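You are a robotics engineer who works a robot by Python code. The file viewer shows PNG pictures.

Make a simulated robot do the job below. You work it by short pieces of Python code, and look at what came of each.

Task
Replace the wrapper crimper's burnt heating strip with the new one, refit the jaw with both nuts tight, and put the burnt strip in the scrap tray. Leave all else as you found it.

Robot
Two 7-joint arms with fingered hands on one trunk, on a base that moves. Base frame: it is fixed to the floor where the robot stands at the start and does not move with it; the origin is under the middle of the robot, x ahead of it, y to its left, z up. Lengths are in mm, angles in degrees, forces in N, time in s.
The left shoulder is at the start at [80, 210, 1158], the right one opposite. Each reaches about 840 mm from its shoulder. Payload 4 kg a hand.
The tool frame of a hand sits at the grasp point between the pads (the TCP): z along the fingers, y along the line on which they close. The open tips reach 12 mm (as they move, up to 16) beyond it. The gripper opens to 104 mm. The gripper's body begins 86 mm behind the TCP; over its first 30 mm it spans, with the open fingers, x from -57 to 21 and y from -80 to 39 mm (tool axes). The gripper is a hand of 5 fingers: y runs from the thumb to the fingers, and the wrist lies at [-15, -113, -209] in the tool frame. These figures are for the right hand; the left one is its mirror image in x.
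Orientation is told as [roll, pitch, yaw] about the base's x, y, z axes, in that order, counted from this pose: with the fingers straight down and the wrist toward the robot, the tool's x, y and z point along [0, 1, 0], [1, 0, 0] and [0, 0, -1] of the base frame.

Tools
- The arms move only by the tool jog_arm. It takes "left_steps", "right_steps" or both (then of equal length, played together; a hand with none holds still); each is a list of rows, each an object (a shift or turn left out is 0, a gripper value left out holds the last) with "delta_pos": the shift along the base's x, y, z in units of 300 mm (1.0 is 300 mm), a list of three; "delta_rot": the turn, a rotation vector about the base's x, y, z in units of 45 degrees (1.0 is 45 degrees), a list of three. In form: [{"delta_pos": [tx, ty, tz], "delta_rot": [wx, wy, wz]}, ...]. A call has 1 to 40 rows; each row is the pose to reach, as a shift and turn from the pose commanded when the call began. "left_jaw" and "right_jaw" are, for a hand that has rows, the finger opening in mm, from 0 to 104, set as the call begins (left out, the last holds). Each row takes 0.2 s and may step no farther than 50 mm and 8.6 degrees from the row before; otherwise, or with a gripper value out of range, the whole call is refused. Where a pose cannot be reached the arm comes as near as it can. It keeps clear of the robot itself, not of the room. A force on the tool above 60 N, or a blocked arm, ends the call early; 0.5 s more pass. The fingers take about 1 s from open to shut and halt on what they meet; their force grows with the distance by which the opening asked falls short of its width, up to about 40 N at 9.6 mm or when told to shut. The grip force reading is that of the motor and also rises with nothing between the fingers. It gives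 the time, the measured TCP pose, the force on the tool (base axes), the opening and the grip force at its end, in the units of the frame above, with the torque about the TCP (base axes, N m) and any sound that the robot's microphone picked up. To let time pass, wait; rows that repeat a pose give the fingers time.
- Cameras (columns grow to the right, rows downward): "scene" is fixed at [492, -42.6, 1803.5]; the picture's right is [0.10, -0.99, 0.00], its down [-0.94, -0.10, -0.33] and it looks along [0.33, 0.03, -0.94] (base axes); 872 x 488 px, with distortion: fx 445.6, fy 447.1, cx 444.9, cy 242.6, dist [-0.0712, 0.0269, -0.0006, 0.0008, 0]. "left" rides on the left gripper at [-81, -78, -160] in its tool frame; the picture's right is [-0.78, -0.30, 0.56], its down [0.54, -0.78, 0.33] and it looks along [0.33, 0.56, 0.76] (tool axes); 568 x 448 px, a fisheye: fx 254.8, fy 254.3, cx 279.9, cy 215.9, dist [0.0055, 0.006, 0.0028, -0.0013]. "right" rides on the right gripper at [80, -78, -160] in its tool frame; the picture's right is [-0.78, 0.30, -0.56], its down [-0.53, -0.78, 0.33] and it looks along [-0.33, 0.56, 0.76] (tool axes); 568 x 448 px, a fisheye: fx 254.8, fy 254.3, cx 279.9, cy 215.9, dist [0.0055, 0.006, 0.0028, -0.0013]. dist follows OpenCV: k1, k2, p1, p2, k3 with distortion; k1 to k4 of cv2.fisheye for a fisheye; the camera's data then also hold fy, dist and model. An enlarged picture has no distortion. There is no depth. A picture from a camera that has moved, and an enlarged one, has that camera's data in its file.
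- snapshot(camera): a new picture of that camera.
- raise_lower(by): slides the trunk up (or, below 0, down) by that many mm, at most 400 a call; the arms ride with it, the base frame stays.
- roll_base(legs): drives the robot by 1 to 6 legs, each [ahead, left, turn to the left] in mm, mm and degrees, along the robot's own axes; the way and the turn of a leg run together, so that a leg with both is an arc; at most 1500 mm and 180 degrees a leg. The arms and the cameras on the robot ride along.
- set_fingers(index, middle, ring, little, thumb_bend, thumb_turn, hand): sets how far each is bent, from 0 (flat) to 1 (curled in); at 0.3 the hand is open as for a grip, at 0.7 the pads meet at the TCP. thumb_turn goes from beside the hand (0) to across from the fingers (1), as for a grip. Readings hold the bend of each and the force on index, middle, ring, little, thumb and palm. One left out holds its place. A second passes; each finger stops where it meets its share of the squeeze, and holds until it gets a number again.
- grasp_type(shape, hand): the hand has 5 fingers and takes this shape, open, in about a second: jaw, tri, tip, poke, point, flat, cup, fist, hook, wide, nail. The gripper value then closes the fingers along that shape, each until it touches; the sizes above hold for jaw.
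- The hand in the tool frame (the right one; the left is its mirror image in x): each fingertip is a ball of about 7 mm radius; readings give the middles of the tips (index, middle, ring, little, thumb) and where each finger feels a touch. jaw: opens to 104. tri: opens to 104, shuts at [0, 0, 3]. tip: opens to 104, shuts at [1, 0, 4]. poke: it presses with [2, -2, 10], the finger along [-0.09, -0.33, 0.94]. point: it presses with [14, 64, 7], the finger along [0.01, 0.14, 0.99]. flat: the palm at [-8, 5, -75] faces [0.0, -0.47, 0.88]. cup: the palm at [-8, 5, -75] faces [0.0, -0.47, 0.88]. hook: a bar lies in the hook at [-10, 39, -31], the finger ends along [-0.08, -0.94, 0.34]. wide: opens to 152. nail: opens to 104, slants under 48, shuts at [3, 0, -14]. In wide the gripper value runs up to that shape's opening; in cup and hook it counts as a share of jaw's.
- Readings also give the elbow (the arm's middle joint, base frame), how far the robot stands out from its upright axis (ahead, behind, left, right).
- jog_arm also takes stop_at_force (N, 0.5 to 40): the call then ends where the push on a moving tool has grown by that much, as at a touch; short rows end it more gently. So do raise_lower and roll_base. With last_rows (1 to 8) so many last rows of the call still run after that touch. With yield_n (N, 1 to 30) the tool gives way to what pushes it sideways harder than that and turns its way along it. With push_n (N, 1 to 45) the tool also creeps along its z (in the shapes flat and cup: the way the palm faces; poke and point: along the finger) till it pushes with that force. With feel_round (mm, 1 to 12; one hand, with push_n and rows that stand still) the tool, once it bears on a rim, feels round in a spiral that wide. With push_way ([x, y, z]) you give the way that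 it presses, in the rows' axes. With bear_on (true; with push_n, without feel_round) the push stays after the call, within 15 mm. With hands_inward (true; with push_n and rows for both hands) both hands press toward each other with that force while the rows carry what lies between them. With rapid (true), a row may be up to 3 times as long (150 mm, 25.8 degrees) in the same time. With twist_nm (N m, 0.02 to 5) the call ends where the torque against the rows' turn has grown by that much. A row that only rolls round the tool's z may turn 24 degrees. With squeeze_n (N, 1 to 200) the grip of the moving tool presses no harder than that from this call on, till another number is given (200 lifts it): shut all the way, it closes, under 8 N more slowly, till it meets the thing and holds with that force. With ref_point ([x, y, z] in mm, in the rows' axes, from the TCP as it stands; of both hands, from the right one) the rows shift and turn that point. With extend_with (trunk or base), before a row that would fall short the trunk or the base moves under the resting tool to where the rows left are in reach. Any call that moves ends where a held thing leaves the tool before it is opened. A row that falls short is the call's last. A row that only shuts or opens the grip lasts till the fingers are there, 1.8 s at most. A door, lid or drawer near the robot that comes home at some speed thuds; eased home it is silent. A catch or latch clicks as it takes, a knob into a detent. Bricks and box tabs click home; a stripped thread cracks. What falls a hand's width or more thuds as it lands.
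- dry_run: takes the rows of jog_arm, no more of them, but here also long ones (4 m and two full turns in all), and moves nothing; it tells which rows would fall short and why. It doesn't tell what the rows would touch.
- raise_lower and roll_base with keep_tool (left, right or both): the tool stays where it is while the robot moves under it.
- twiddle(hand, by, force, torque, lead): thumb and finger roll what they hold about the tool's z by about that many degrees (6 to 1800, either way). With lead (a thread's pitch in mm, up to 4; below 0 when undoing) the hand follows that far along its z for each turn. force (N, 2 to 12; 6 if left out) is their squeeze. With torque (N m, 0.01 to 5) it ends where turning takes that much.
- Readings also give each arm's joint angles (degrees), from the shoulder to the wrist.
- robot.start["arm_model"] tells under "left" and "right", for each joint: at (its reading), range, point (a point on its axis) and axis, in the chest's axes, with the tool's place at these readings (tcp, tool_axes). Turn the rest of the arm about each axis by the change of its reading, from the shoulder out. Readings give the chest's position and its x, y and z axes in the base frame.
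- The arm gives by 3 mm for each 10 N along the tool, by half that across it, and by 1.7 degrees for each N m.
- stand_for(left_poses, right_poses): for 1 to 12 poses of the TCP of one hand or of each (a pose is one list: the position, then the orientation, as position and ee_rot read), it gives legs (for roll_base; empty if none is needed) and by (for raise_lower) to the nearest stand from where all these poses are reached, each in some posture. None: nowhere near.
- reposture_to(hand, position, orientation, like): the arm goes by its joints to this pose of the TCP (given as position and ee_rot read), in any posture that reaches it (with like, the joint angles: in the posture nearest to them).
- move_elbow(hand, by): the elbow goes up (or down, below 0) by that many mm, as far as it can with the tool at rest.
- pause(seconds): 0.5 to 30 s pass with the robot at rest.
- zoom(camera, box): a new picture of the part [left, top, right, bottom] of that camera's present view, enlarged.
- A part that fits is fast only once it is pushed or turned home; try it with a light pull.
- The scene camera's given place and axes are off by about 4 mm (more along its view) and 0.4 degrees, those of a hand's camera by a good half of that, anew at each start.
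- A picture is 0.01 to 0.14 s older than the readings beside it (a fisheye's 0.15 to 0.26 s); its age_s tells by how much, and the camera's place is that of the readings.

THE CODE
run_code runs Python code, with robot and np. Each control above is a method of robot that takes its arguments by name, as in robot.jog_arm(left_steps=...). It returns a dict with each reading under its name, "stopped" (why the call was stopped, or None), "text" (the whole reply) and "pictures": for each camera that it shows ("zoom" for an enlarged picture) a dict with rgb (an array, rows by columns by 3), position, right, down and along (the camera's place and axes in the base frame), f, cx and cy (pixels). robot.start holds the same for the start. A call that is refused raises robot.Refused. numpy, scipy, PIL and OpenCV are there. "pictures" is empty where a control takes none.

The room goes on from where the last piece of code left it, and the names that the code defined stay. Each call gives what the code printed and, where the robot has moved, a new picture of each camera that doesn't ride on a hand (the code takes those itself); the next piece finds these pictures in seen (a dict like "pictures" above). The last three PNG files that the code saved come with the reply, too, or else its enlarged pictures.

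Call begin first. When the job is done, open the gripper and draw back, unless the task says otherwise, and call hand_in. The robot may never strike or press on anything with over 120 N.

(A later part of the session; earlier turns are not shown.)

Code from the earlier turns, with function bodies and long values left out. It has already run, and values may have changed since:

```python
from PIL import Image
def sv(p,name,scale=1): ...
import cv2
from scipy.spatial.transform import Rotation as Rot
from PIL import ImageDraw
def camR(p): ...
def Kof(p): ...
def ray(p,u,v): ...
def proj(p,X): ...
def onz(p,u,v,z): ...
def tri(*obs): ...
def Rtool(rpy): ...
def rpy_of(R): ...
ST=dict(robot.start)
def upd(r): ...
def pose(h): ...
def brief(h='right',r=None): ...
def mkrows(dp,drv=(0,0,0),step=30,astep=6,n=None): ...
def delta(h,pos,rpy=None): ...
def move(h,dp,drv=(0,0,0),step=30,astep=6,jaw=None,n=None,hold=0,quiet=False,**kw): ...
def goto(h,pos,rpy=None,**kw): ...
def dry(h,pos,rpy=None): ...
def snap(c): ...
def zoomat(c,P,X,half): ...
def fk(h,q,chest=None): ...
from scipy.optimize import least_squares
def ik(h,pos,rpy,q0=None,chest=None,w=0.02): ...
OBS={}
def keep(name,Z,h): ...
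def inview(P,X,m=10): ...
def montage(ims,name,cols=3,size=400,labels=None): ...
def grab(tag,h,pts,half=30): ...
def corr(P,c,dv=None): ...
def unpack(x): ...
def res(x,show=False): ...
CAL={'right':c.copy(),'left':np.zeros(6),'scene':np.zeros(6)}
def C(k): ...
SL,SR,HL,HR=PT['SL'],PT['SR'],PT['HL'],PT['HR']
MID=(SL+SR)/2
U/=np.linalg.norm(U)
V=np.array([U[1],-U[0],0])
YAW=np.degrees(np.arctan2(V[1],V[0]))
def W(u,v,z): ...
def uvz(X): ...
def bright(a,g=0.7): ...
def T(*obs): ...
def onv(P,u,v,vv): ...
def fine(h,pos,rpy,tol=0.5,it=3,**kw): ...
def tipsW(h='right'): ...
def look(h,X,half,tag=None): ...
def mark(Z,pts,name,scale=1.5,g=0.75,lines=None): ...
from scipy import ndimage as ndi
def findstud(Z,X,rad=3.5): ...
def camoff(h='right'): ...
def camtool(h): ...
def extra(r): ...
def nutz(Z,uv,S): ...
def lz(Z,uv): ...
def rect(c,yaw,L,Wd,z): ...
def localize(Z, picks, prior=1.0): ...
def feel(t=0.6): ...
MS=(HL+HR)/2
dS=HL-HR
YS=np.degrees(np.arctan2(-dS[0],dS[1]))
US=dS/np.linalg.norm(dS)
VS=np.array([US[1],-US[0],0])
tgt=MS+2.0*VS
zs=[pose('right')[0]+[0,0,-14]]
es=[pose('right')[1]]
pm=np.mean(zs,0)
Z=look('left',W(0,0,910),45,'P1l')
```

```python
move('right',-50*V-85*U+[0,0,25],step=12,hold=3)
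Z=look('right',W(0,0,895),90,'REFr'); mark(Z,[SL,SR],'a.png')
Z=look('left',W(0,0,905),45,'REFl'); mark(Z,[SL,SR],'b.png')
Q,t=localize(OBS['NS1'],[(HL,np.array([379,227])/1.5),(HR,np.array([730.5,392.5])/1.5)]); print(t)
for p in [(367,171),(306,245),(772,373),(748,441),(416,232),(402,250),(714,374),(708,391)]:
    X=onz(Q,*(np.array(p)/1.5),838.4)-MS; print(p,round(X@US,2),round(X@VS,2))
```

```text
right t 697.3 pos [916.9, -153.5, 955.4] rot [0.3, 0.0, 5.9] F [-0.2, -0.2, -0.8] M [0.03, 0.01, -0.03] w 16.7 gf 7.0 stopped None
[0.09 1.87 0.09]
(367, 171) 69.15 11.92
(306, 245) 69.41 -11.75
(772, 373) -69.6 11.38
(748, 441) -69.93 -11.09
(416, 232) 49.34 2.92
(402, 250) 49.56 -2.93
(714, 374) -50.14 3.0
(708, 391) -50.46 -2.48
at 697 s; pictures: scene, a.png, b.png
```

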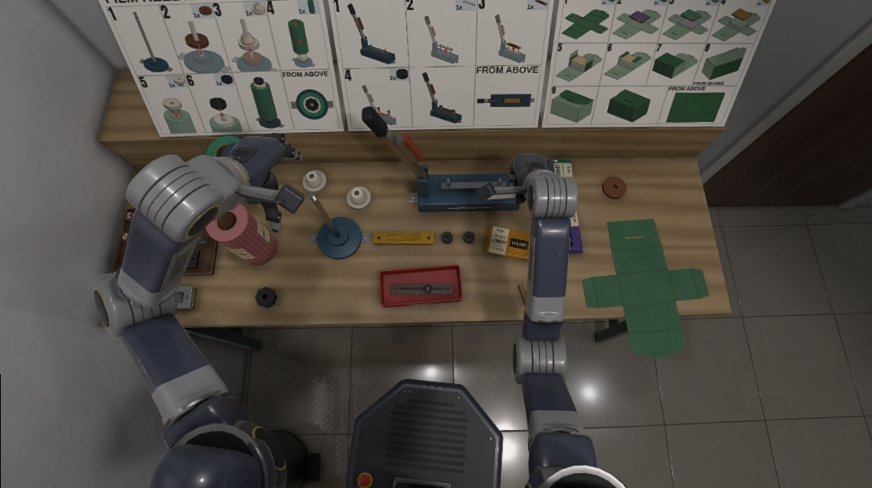

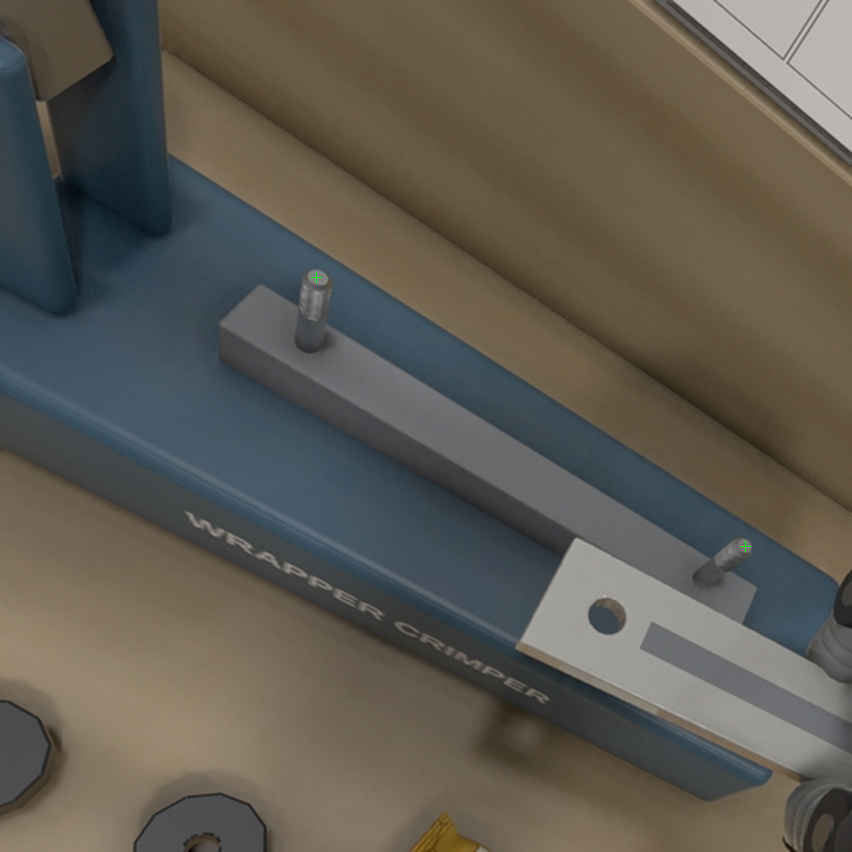

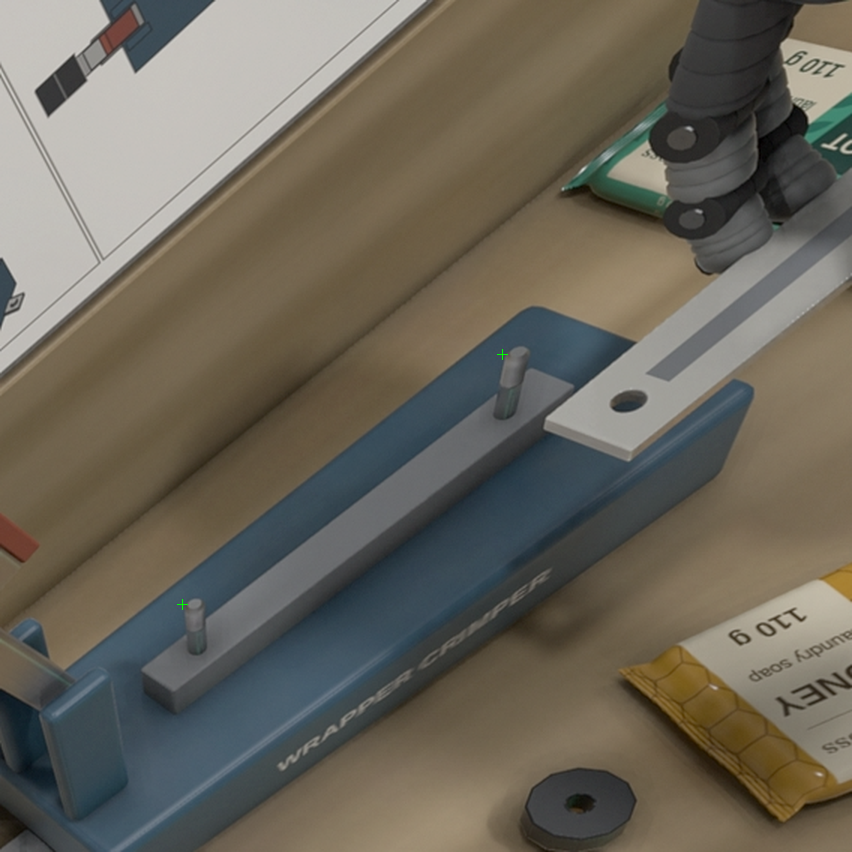

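```python
def crops(items,name,half=20,size=400,cols=4,g=0.7):
    # items: (Z,(u,v)) in 568-px coordinates; tile centre is the pick; 10 px per px
    ims=[];lab=[]
    for Z,uv in items:
        Z=OBS[Z] if isinstance(Z,str) else Z; s=size/(2*half)
        M=np.array([[s,0,size/2-s*uv[0]],[0,s,size/2-s*uv[1]]])
        a=cv2.warpAffine(np.asarray(Z['rgb']).astype(np.uint8),M,(size,size),flags=cv2.INTER_CUBIC).astype(float)
        lo,hi=np.percentile(a,0.5),np.percentile(a,99.8); a=(255*np.clip((a-lo)/(hi-lo+1),0,1)**g).astype(np.uint8)
        c=size//2; a[c,c-8:c+9]=[0,255,0]; a[c-8:c+9,c]=[0,255,0]
        ims.append(a); lab.append('%.1f %.1f'%tuple(uv))
    montage(ims,name,cols=cols,size=size,labels=lab)
s=lambda *p: np.array(p)/1.5
crops([('REFl',s(195,604)),('REFl',s(519.5,352)),('REFl',s(629,401)),('REFr',s(316.5,276.5)),('REFr',s(744.5,545.5)),('REFr',s(607,615.5)),('P1l',s(209,591.5)),('P1l',s(536,315.5))],'a.png')
```

```text
at 697 s; pictures: a.png
```

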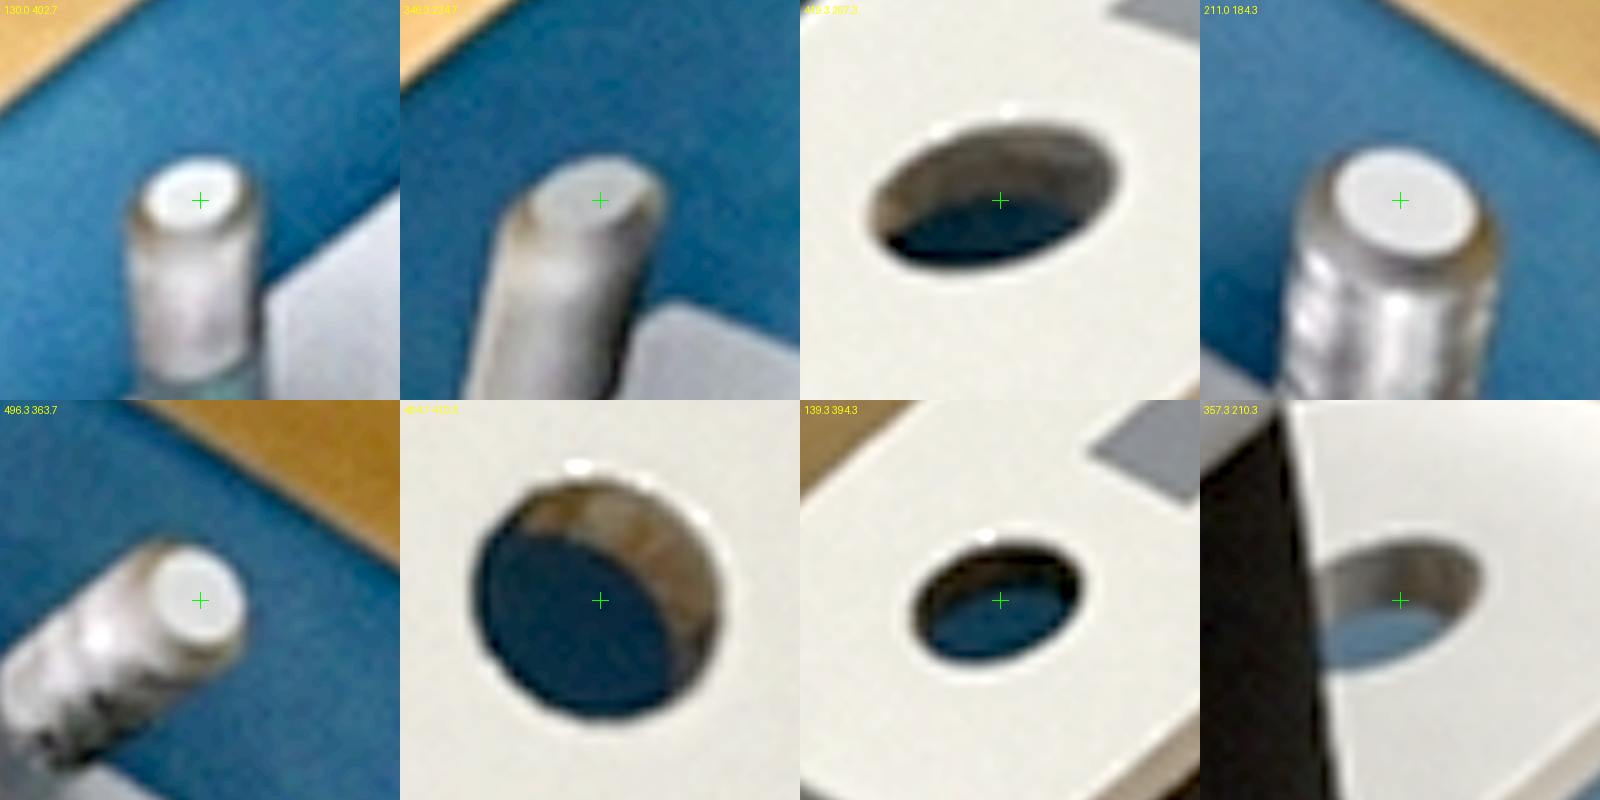

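```python
def fitcam(Z,picks,sr=0.3,st=3.0):
    def f(c):
        Q=corr(Z,CAL[Z['hand']],c); out=[]
        for X,uv in picks:
            o,d=ray(Q,*uv); out+=list(np.cross(np.array(X)-o,d)/0.1)
        return np.r_[out,c[:3]/sr,c[3:]/st]
    s_=least_squares(f,np.zeros(6)); return corr(Z,CAL[Z['hand']],s_.x),s_.x
LREF,x=fitcam(OBS['REFl'],[(SL,(129.3,402.0)),(SR,(345.8,234.2))]); print('left fit',x)
RREF,x=fitcam(OBS['REFr'],[(SL,(211.5,184.3)),(SR,(496.2,363.3))],sr=0.08,st=1.0); print('right fit',x)
X,e=tri((LREF,418.7,266.9),(RREF,404.4,410.3)); print('holeL',uvz(X),e,'rel tcp',uvz(X)-uvz(OBS['REFr']['tp']))
HOLE_CAM=camR(RREF).T@(X-RREF['position']); print(HOLE_CAM)
def gray(a): return np.asarray(a,np.float32).mean(2)
PATCH=[(255,478),(320,420),(485,275),(105,455),(60,470),(425,455),(40,100),(20,205),(70,170),(490,420)]
def regleft(Z,verbose=False):
    # returns camera dict for Z whose pose is that of the reference (small drift taken out)
    k=LREF['f']/Z['f']; M=np.array([[k,0,LREF['cx']-k*Z['cx']],[0,k,LREF['cy']-k*Z['cy']]])
    w=cv2.warpAffine(gray(Z['rgb']),M,(568,568),flags=cv2.INTER_AREA if k<1 else cv2.INTER_LINEAR,borderValue=0); g=gray(LREF['rgb']); ds=[]
    for u,v in PATCH:
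        h=14;m=6
        if min(u,v)<h+m or max(u,v)>568-h-m: continue
        R_=cv2.matchTemplate(w[v-h-m:v+h+m+1,u-h-m:u+h+m+1],g[v-h:v+h+1,u-h:u+h+1],cv2.TM_CCOEFF_NORMED)
        y,x=np.unravel_index(np.argmax(R_),R_.shape)
        if R_[y,x]<0.93 or not(0<x<2*m and 0<y<2*m): continue
        dx=0.5*(R_[y,x-1]-R_[y,x+1])/(R_[y,x-1]-2*R_[y,x]+R_[y,x+1]); dy=0.5*(R_[y-1,x]-R_[y+1,x])/(R_[y-1,x]-2*R_[y,x]+R_[y+1,x])
        ds.append([x-m+dx,y-m+dy])
    d=np.median(ds,0) if ds else np.zeros(2)
    if verbose: print('reg',len(ds),d,np.std(ds,0) if ds else None)
    Q=dict(Z)
    for key in('position','right','down','along'): Q[key]=LREF[key]
    Q['cx']=Z['cx']+d[0]/k; Q['cy']=Z['cy']+d[1]/k; return Q
def rig(obs,x0,sig=0.1,pri=None):
    # pose [u,v,z,yaw,tilt about V,tilt about U] of a bar's top-face centre from (cam,(bu,bv,bz),pixel)
    B=np.array([U,V,[0,0,1]]).T
    def pt(x,p):
        R=Rot.from_rotvec(np.radians(x[3]*np.array([0,0,1])+x[4]*V+x[5]*U)).as_matrix(); return W(*x[:3])+R@(B@np.array(p,float))
    def f(x):
        out=[]
        for Q,p,uv in obs:
            o,d=ray(Q,*uv); out+=list(np.cross(pt(x,p)-o,d)/sig)
        return np.r_[out,(x-x0)/(np.array([20,20,20,20,10,5]) if pri is None else pri)]
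    s_=least_squares(f,np.array(x0,float)); x=s_.x
    print('pose',x,'rms',np.sqrt(np.mean((s_.fun[:-6]*sig)**2)).round(2),'holeL',uvz(pt(x,(58,0,0))),'holeR',uvz(pt(x,(-58,0,0)))); return x
QL=regleft(OBS['P1l'],True)
# left hole in P1: on the left camera's ray, at the height it had above the right camera
QR=corr(OBS['P1r'],CAL['right']); Xh=QR['position']+camR(QR)@HOLE_CAM; print('hole by right cam',uvz(Xh),proj(QR,Xh)*1.5)
for z in (925,926,927,928): print(z,uvz(onz(QL,139.1,394.5,z)),uvz(onz(QL,355.7,210.8,z)))
o,d=ray(QL,139.1,394.5); Xh2=o+d*((Xh-o)@d); QR['position']=QR['position']+(Xh2-Xh)
for p in [(384,292),(362,340),(246,142),(144,329)]: print(p,uvz(onz(QR,*s(*p),Xh2[2])))
```

```text
left fit [ 0.12 -0.07  0.2   1.89  0.27 -1.45]
right fit [-0.02  0.    0.03 -0.49 -0.23  0.5 ]
holeL [-28.45 -55.42 952.78] [0.28 0.28] rel tcp [58.51 -7.58 -2.62]
[-49.21   8.95 171.77]
reg 6 [ 0.87 -0.54] [0.37 0.38]
hole by right cam [ 56.17  -5.96 926.03] [302.76 276.83]
925 [ 56.5   -5.09 925.  ] [-62.24   1.55 925.  ]
926 [ 56.95  -5.64 926.  ] [-61.51   0.99 926.  ]
927 [ 57.4   -6.18 927.  ] [-60.78   0.43 927.  ]
928 [ 57.85  -6.73 928.  ] [-60.05  -0.13 928.  ]
(384, 292) [ 48.51  -2.47 925.9 ]
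(362, 340) [ 48.33  -8.55 925.9 ]
(246, 142) [ 68.79   4.69 925.9 ]
(144, 329) [ 68.1 -18.7 925.9]
at 697 s; pictures: none, as the robot has not moved
```

```python
Bm=np.array([U,V,[0,0,1]]).T
def barpt(x,p):
    R=Rot.from_rotvec(np.radians(x[3]*np.array([0,0,1])+x[4]*V+x[5]*U)).as_matrix(); return W(*x[:3])+R@(Bm@np.array(p,float))
def edgepts(Q,x,segs,rng=5,minmag=2.0):
    g=ndi.gaussian_filter(gray(Q['rgb']),0.7); out=[]
    for p,t,sgn in segs:   # p: point on bar, t: tangent; sgn: +1 if brighter to the left of t (seen from above), 0 either
        a=proj(Q,barpt(x,p)); b=proj(Q,barpt(x,np.array(p)+0.5*np.array(t))); tt=(b-a)/np.linalg.norm(b-a); n=np.array([tt[1],-tt[0]])
        if min(a)<10 or max(a)>558: continue
        ss=np.arange(-rng,rng+.01,0.25); prof=np.mean([ndi.map_coordinates(g,[a[1]+ss*n[1]+k*tt[1],a[0]+ss*n[0]+k*tt[0]],order=1) for k in(-1,0,1)],0)
        dv=np.gradient(prof,ss); dv=np.abs(dv) if sgn==0 else dv*sgn; i=np.argmax(dv)
        if dv[i]<minmag or i<3 or i>len(ss)-4: continue
        w=np.clip(dv[i-3:i+4]-0.6*dv[i],0,None); out.append((p,t,a+n*(w@ss[i-3:i+4])/w.sum(),n))
    return out
def circ(u0,r,n=16,a0=0,a1=360):
    return [((u0+r*np.cos(a),r*np.sin(a),0),(-np.sin(a),np.cos(a),0),0) for a in np.radians(np.linspace(a0,a1,n,endpoint=False))]
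def line(p0,p1,n):
    p0=np.array(p0,float);p1=np.array(p1,float); t=(p1-p0)/np.linalg.norm(p1-p0); return [(p0+(p1-p0)*k,t,0) for k in np.linspace(0,1,n)]
def fitbar(QL,QR,x0,segL,segR,pri=(20,20,20,20,10,5),name=None,rngs=(6,4,2.5,2)):
    y=np.r_[x0,0,0,0].astype(float)
    def qr(y): Q=dict(QR); Q['position']=QR['position']+y[6:9]; return Q
    for rng in rngs:
        EL=edgepts(QL,y[:6],segL,rng); ER=edgepts(qr(y),y[:6],segR,rng*1.6)
        def f(y):
            Q=qr(y)
            return np.r_[[(proj(QL,barpt(y,p))-m)@n/0.4 for p,t,m,n in EL],[(proj(Q,barpt(y,p))-m)@n/0.5 for p,t,m,n in ER],(y[:6]-x0)/np.array(pri),y[6:9]/0.8]
        s_=least_squares(f,y,loss='soft_l1'); y=s_.x
    print('n',len(EL),len(ER),'medres',np.median(np.abs(s_.fun)).round(2),'pose',y[:6],'camshift',y[6:],'\n holeL',uvz(barpt(y,(58,0,0))),'holeR',uvz(barpt(y,(-58,0,0))))
    if name:
        ims=[]
        for Q,E,sg in((QL,EL,segL),(qr(y),ER,segR)):
            im=Image.fromarray(bright(Q['rgb'],0.8)).resize((852,852),Image.LANCZOS); d=ImageDraw.Draw(im)
            for p,t,_ in sg: u,v=(proj(Q,barpt(y,p))+0.5)*1.5; d.ellipse([u-1,v-1,u+1,v+1],fill=(255,0,0))
            for X in(SL,SR): u,v=(proj(Q,X)+0.5)*1.5; d.line([u-4,v,u+4,v],fill=(0,255,0)); d.line([u,v-4,u,v+4],fill=(0,255,0))
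            ims.append(np.asarray(im))
        montage(ims,name,cols=2,size=852)
    return y[:6]
stripL=circ(58,3.8)+circ(-58,3.8,12,100,290)+line((48,3,0),(12,3,0),10)+line((48,-3,0),(12,-3,0),10)+line((50,-2,0),(50,2,0),3)+line((-70,-9,0),(-70,9,0),6)
stripR=circ(58,3.8)+line((48,3,0),(-12,3,0),20)+line((48,-3,0),(-12,-3,0),20)+line((50,-2,0),(50,2,0),4)
x=fitbar(QL,corr(OBS['P1r'],CAL['right']),np.array([-1.2,-3,927.3,2.5,0,0]),stripL,stripR,name='a.png')
```

```text
n 56 59 medres 0.62 pose [ -1.05  -2.81 927.48   2.63  -1.51  -3.01] camshift [ 0.87  1.12 -0.1 ] 
 holeL [ 56.87  -5.43 925.88] holeR [-58.97  -0.18 929.08]
at 697 s; pictures: a.png
```

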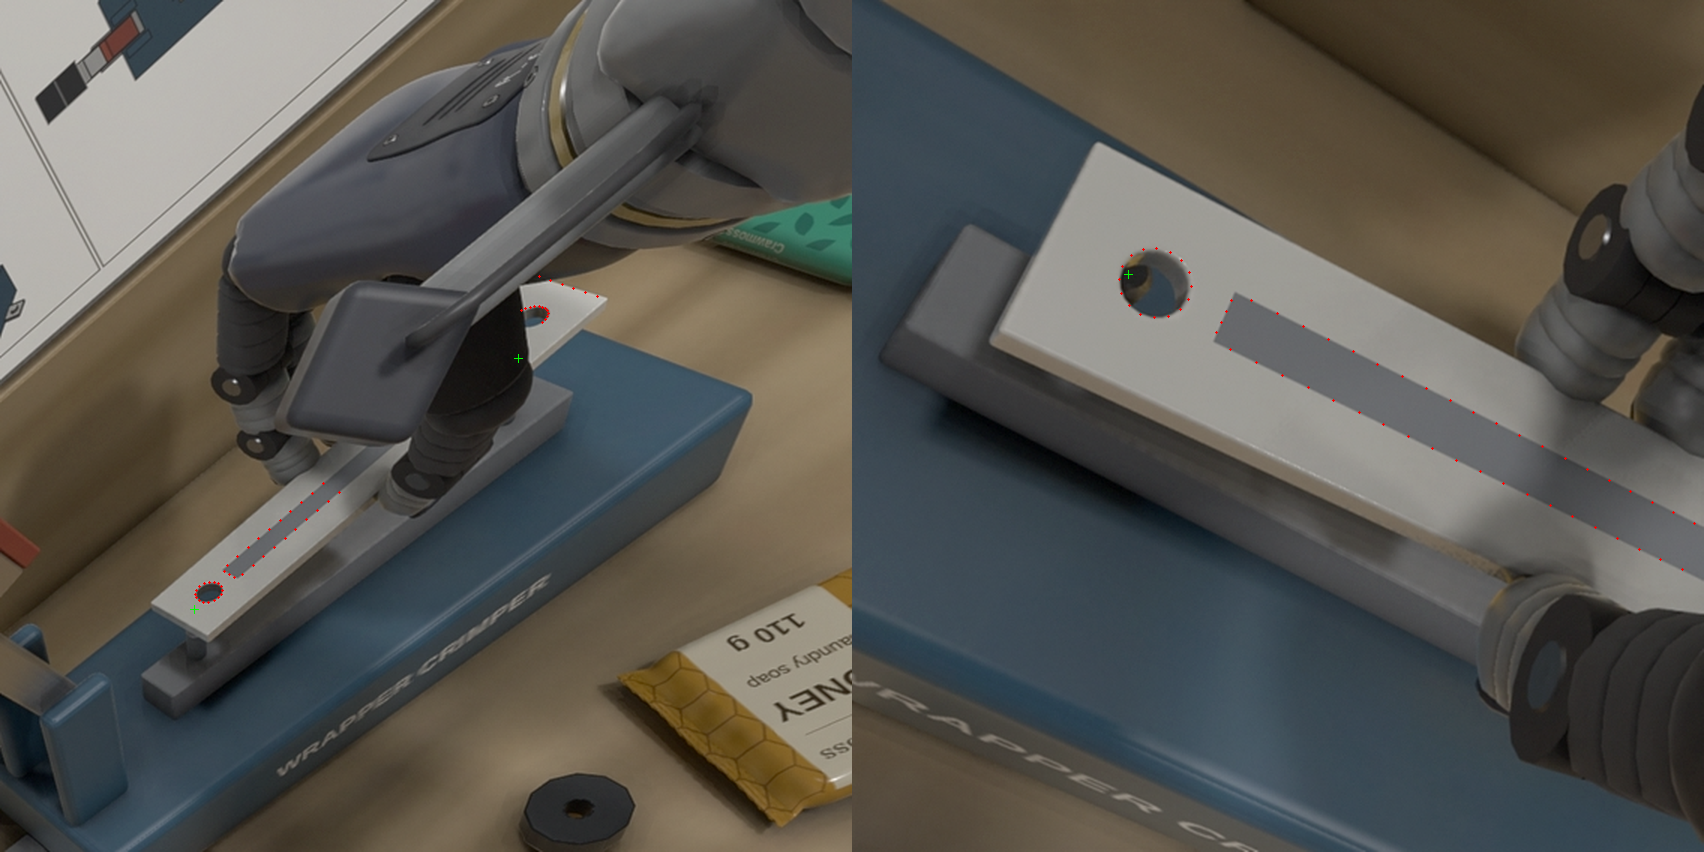

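```python
def correction(x,zt,roll=0.0):
    # shift and turn that bring the bar's centre over the studs' middle at height zt
    drv=-x[3]*np.array([0,0,1.])-x[4]*V-roll*x[5]*U
    return W(0,0,zt)-W(*x[:3]),drv
dp,drv=correction(x,927.5)
move('right',50*V+85*U+[dp[0],dp[1],0],drv,step=12,quiet=True)
move('right',[0,0,-25-4],step=6,hold=4,stop_at_force=3)
def measure(x0,segL,segR,tag,name='a.png',**kw):
    Zr=look('right',W(30,0,x0[2]-5),60,tag+'r'); Zl=look('left',W(0,0,905),45,tag+'l')
    return fitbar(regleft(Zl,True),corr(Zr,CAL['right']),np.array(x0,float),segL,segR,name=name,**kw)
x=measure([0,0,923.5,0,0,-2],stripL,stripR,'P2',rngs=(8,6,4,2.5,2))
```

```text
right t 701.8 pos [958.5, -59.1, 925.5] rot [1.5, 0.1, 3.1] F [0.6, -0.2, 0.0] M [-0.03, 0.0, 0.04] w 16.9 gf 6.6 stopped None
reg 6 [ 0.62 -0.41] [0.72 0.9 ]
n 57 60 medres 0.7 pose [  1.79  -0.35 924.63  -0.19   0.14  -2.23] camshift [ 1.18  0.22 -0.02] 
 holeL [ 59.79  -0.16 924.77] holeR [-56.21  -0.55 924.49]
at 702 s; pictures: scene, a.png
```

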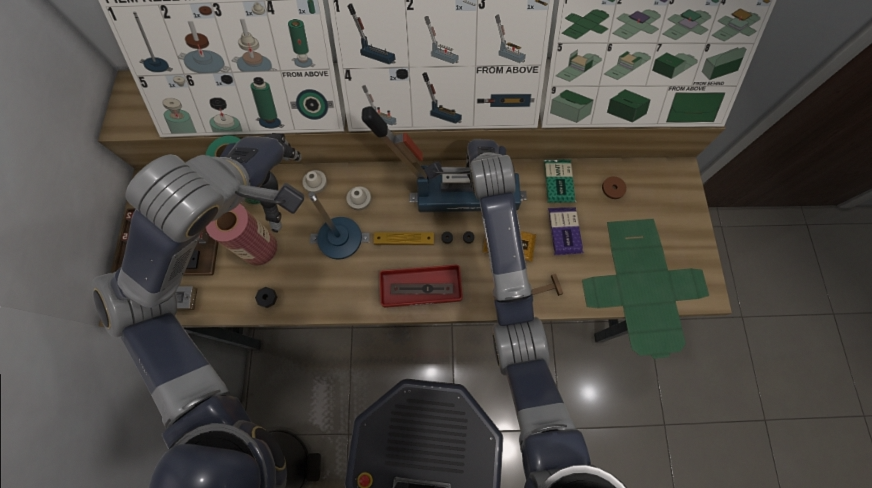

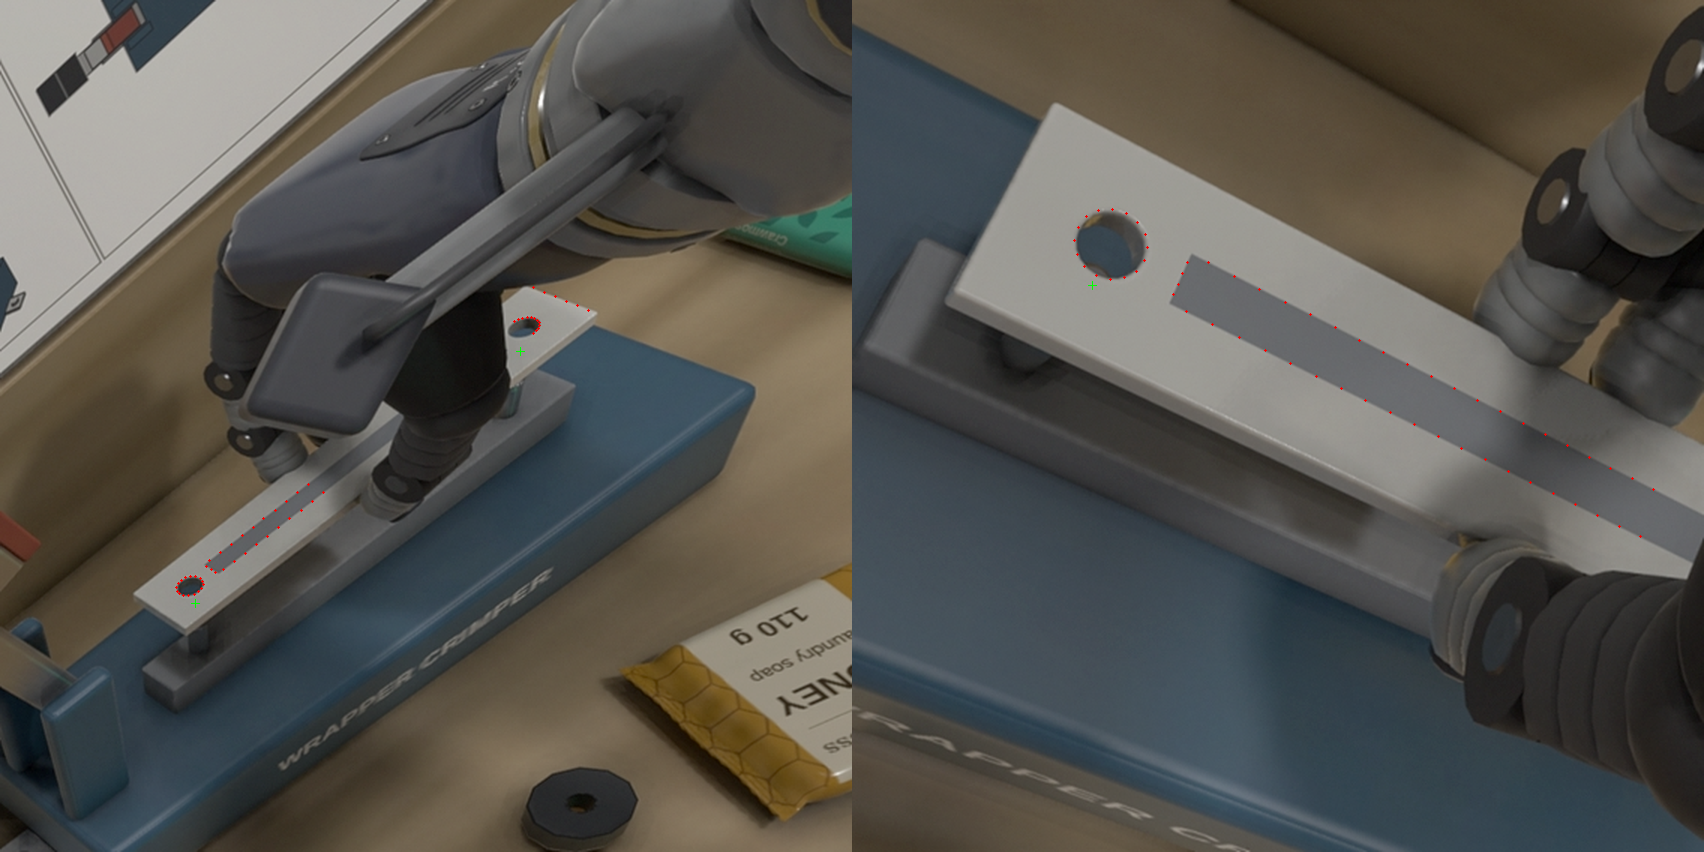

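```python
move('right',-1.4*U+0.1*V+[0,0,-6.3],[0,0,0.15],step=2,hold=4,stop_at_force=2.5)
x=measure([0,0,917.7,0,0,-2],stripL,stripR,'P3')
Zr=look('right',SL,22,'P3z'); Zl=look('left',SR,20,'P3y')
montage([bright(Zr['rgb']),bright(Zl['rgb'])],'b.png',cols=2,size=568)
```

```text
right t 703.6 pos [957.9, -61.2, 918.2] rot [1.5, 0.1, 3.1] F [-0.1, -0.1, -0.3] M [0.01, 0.02, -0.03] w 17.4 gf 7.6 stopped None
reg 7 [ 0.88 -0.07] [0.36 0.32]
n 56 60 medres 0.66 pose [ -0.73  -0.04 917.7    0.91   0.15  -2.51] camshift [ 0.15  0.09 -0.38] 
 holeL [ 57.26  -0.97 917.83] holeR [-58.72   0.89 917.57]
at 704 s; pictures: scene, a.png, b.png
```

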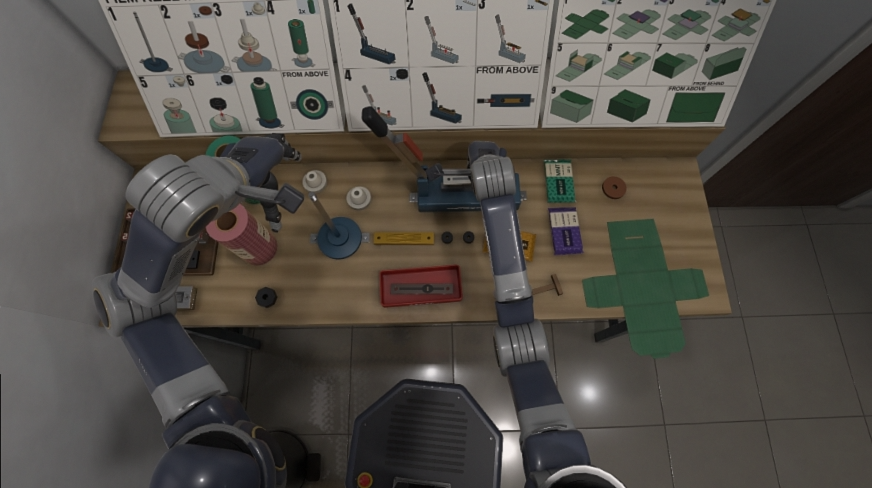

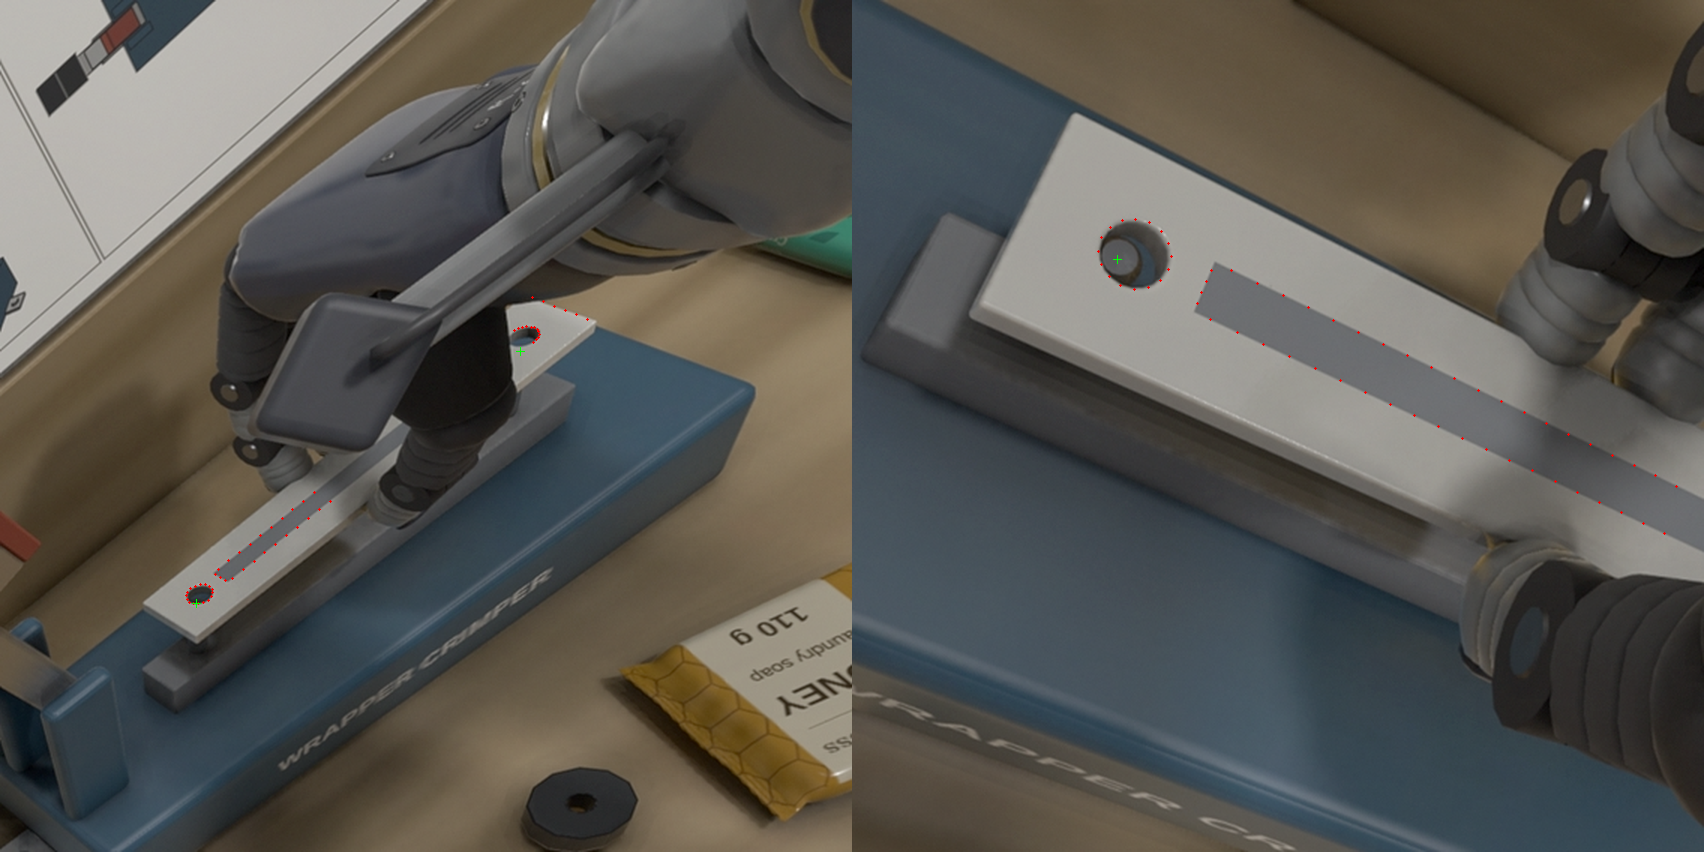

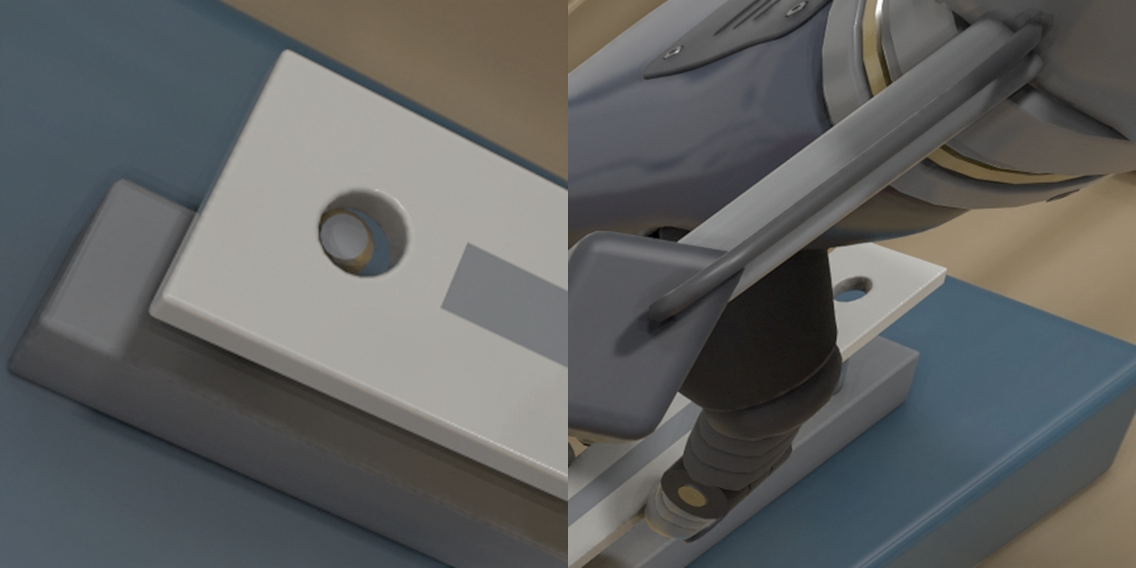

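```python
move('right',0.6*U,[0,0,-0.8],n=2,hold=4)
x=measure([0,0,917.7,0,0,-2],stripL,stripR,'P4',name=None)
upd(robot.pause(seconds=2))
x=measure(x,stripL,stripR,'P5')
feel()
```

```text
right t 704.9 pos [958.3, -60.8, 918.5] rot [1.5, 0.1, 2.7] F [0.0, 0.0, -0.8] M [0.02, 0.02, -0.01] w 17.4 gf 7.2 stopped None
reg 6 [ 0.91 -0.14] [0.73 0.55]
n 57 60 medres 0.61 pose [  0.4    0.11 918.37  -0.76   0.04  -1.52] camshift [ 1.39 -0.66  0.35] 
 holeL [ 58.39   0.89 918.42] holeR [-57.6   -0.66 918.31]
reg 7 [ 0.38 -0.26] [0.67 0.86]
n 57 60 medres 0.6 pose [  0.24  -0.17 918.29  -0.75   0.08  -1.46] camshift [ 1.25 -0.86  0.36] 
 holeL [ 58.23   0.58 918.39] holeR [-57.76  -0.93 918.2 ]
F [0.04, 0.08, -0.44] pos [958.3, -60.8, 918.5] w 16.5 tips [[9.6, 13.3, 3.4], [-8.9, 14.1, 4.0], [-0.4, -21.5, 3.7]] touch [[9.2, 8.0, 4.5], [-9.2, 9.6, 4.6], None, None, [1.1, -14.4, 3.3]] ff [5.2, 1.8, 0.0, 0.0, 6.7, 0.0]
at 708 s; pictures: scene, a.png
```

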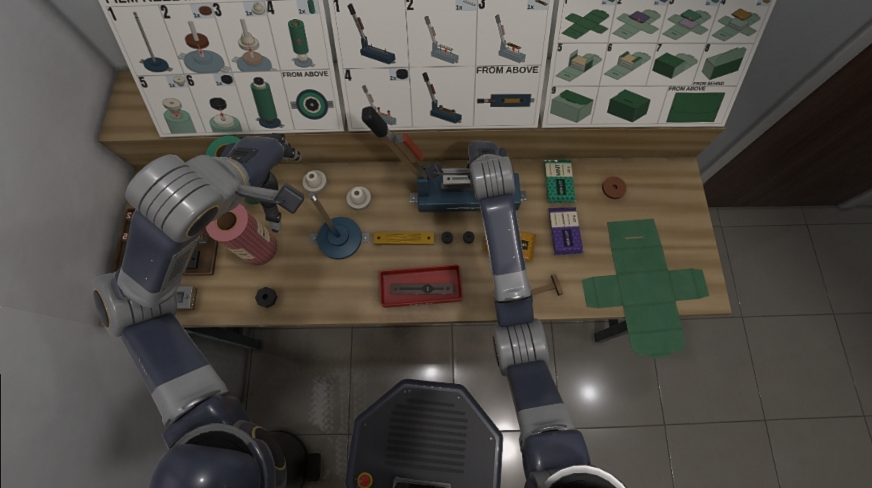

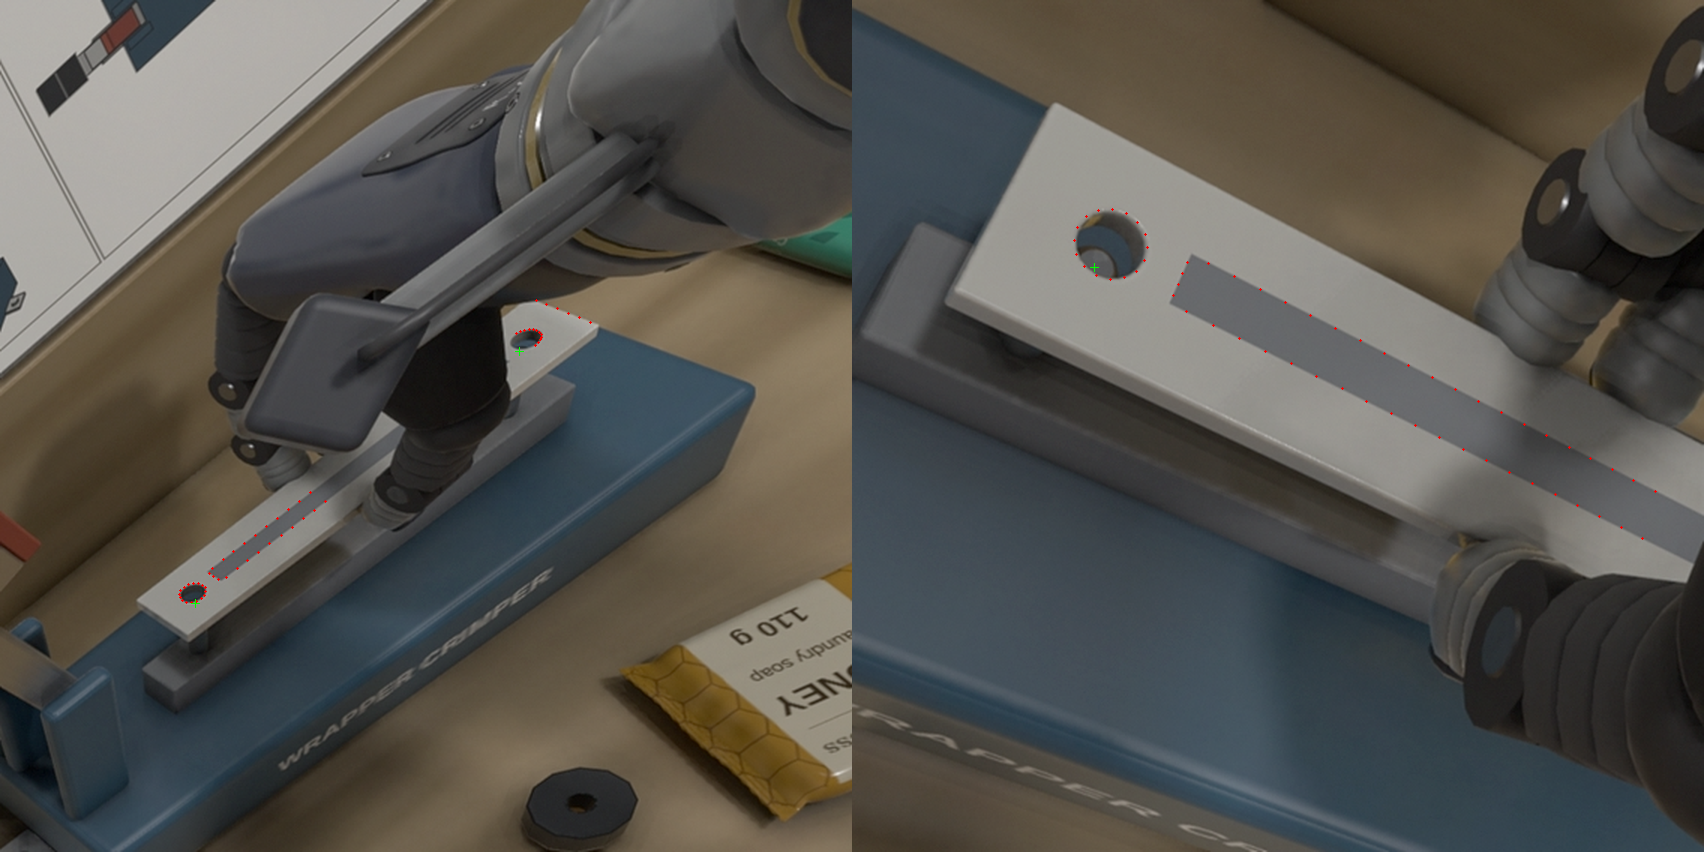

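```python
r=move('right',[0,0,-9],[0,0,0.3],step=0.8,hold=2,stop_at_force=2.0); feel()
Zr=look('right',W(30,0,905),60); Zl=look('left',W(0,0,905),45)
montage([bright(Zl['rgb']),bright(Zr['rgb'])],'a.png',cols=2,size=800)
```

```text
right t 710.5 pos [958.8, -61.1, 909.7] rot [1.5, 0.1, 2.7] F [0.7, -0.5, -0.2] M [0.01, 0.0, -0.01] w 17.4 gf 6.4 stopped None
F [-0.05, 0.11, -0.44] pos [958.8, -61.1, 909.8] w 17.4 tips [[9.6, 13.3, 3.4], [-7.5, 14.7, 3.4], [-0.4, -21.5, 3.7]] touch [[9.1, 7.5, 3.9], [-9.4, 10.8, 4.5], None, None, [1.0, -15.6, 3.5]] ff [5.7, 1.7, 0.1, 0.1, 7.4, 0.0]
at 711 s; pictures: scene, a.png
```

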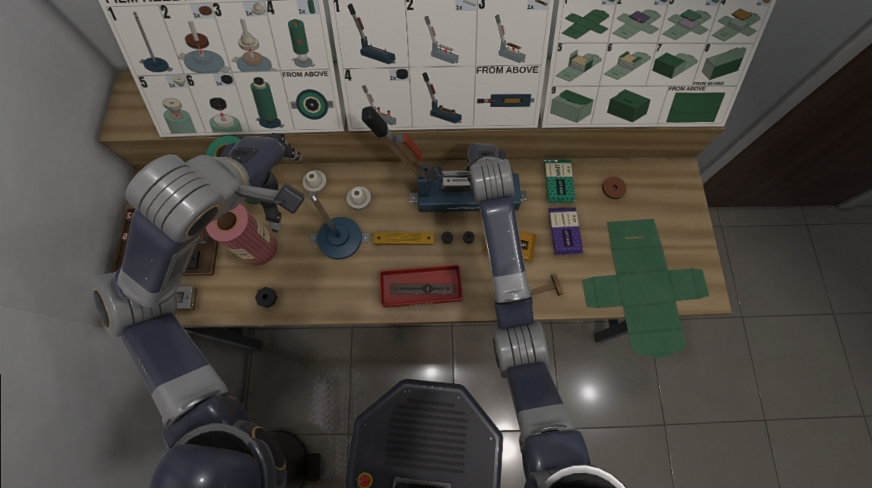

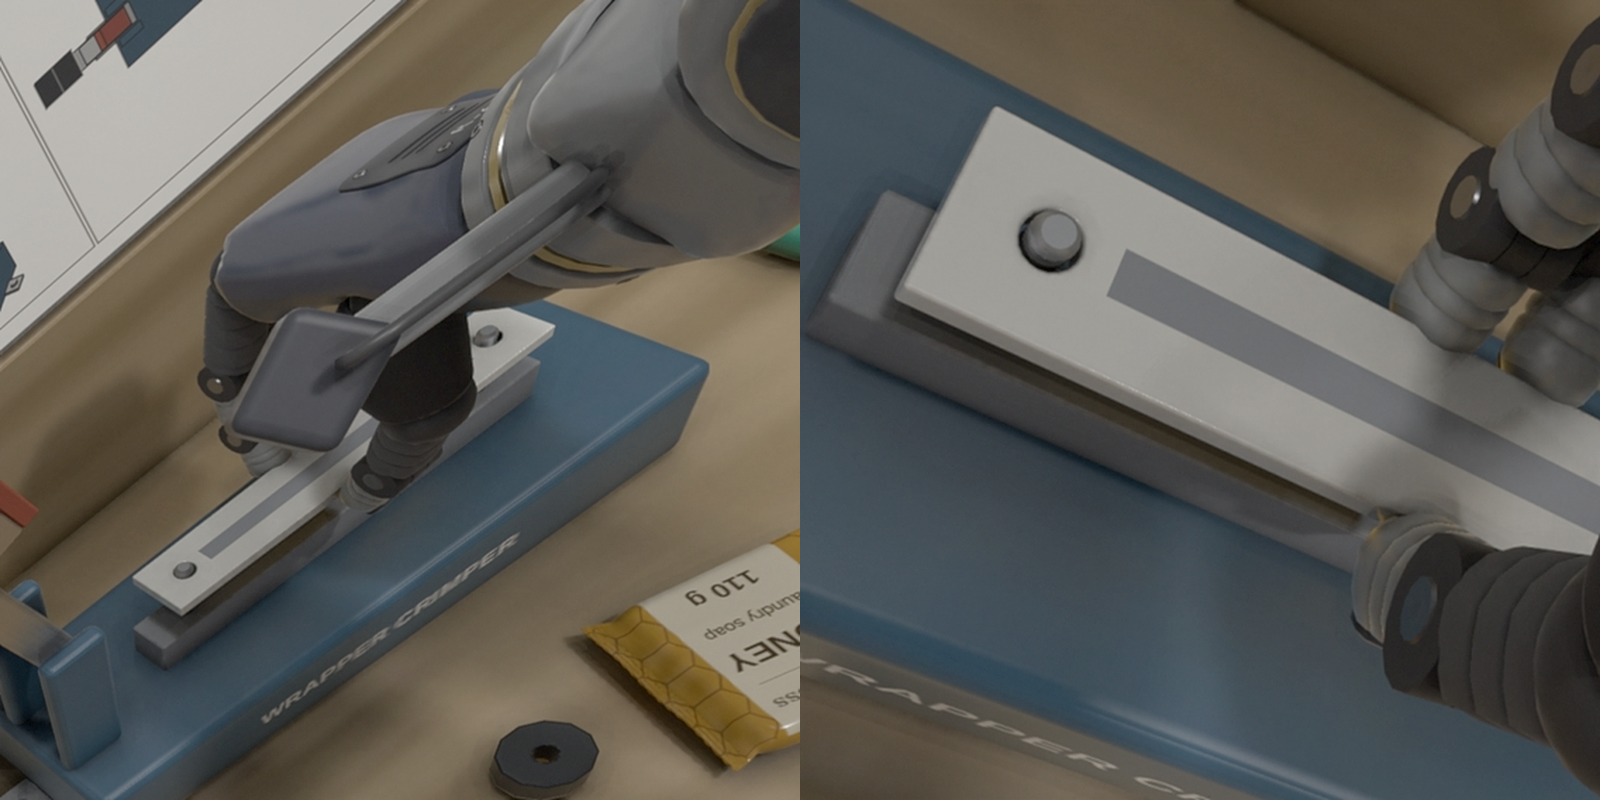

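```python
r=move('right',[0,0,-25],step=1.2,hold=2,stop_at_force=2.5); feel()
if pose('right')[0][2]<891:
    move('right',[0,0,0],n=1,hold=4,jaw=40)
    move('right',[0,0,50],step=8,quiet=True)
    move('right',-45*V-75*U+[0,0,15],step=14,hold=2)
Zr=look('right',W(0,0,890),88,'D1'); Zl=look('left',W(0,0,905),45,'D1l')
montage([bright(Zl['rgb']),bright(Zr['rgb'])],'a.png',cols=2,size=800)
```

```text
right t 713.1 pos [958.8, -60.8, 905.3] rot [1.5, 0.1, 2.7] F [0.7, 0.4, 0.1] M [0.0, 0.01, 0.0] w 17.7 gf 6.5 stopped stopped in row 8 (right hand): the force on the tool changed by as much as was asked; the commanded pose now lies on the row's line, as far along as the tool got
F [0.47, 0.38, 0.01] pos [958.8, -60.8, 905.3] w 17.7 tips [[9.6, 13.3, 3.4], [-7.5, 14.7, 3.4], [-0.4, -21.5, 3.7]] touch [[9.1, 7.4, 4.3], [-8.8, 10.3, 2.9], None, None, [0.9, -14.9, 2.9]] ff [5.8, 2.1, 0.0, 0.0, 7.4, 0.0]
at 714 s; pictures: scene, a.png
```

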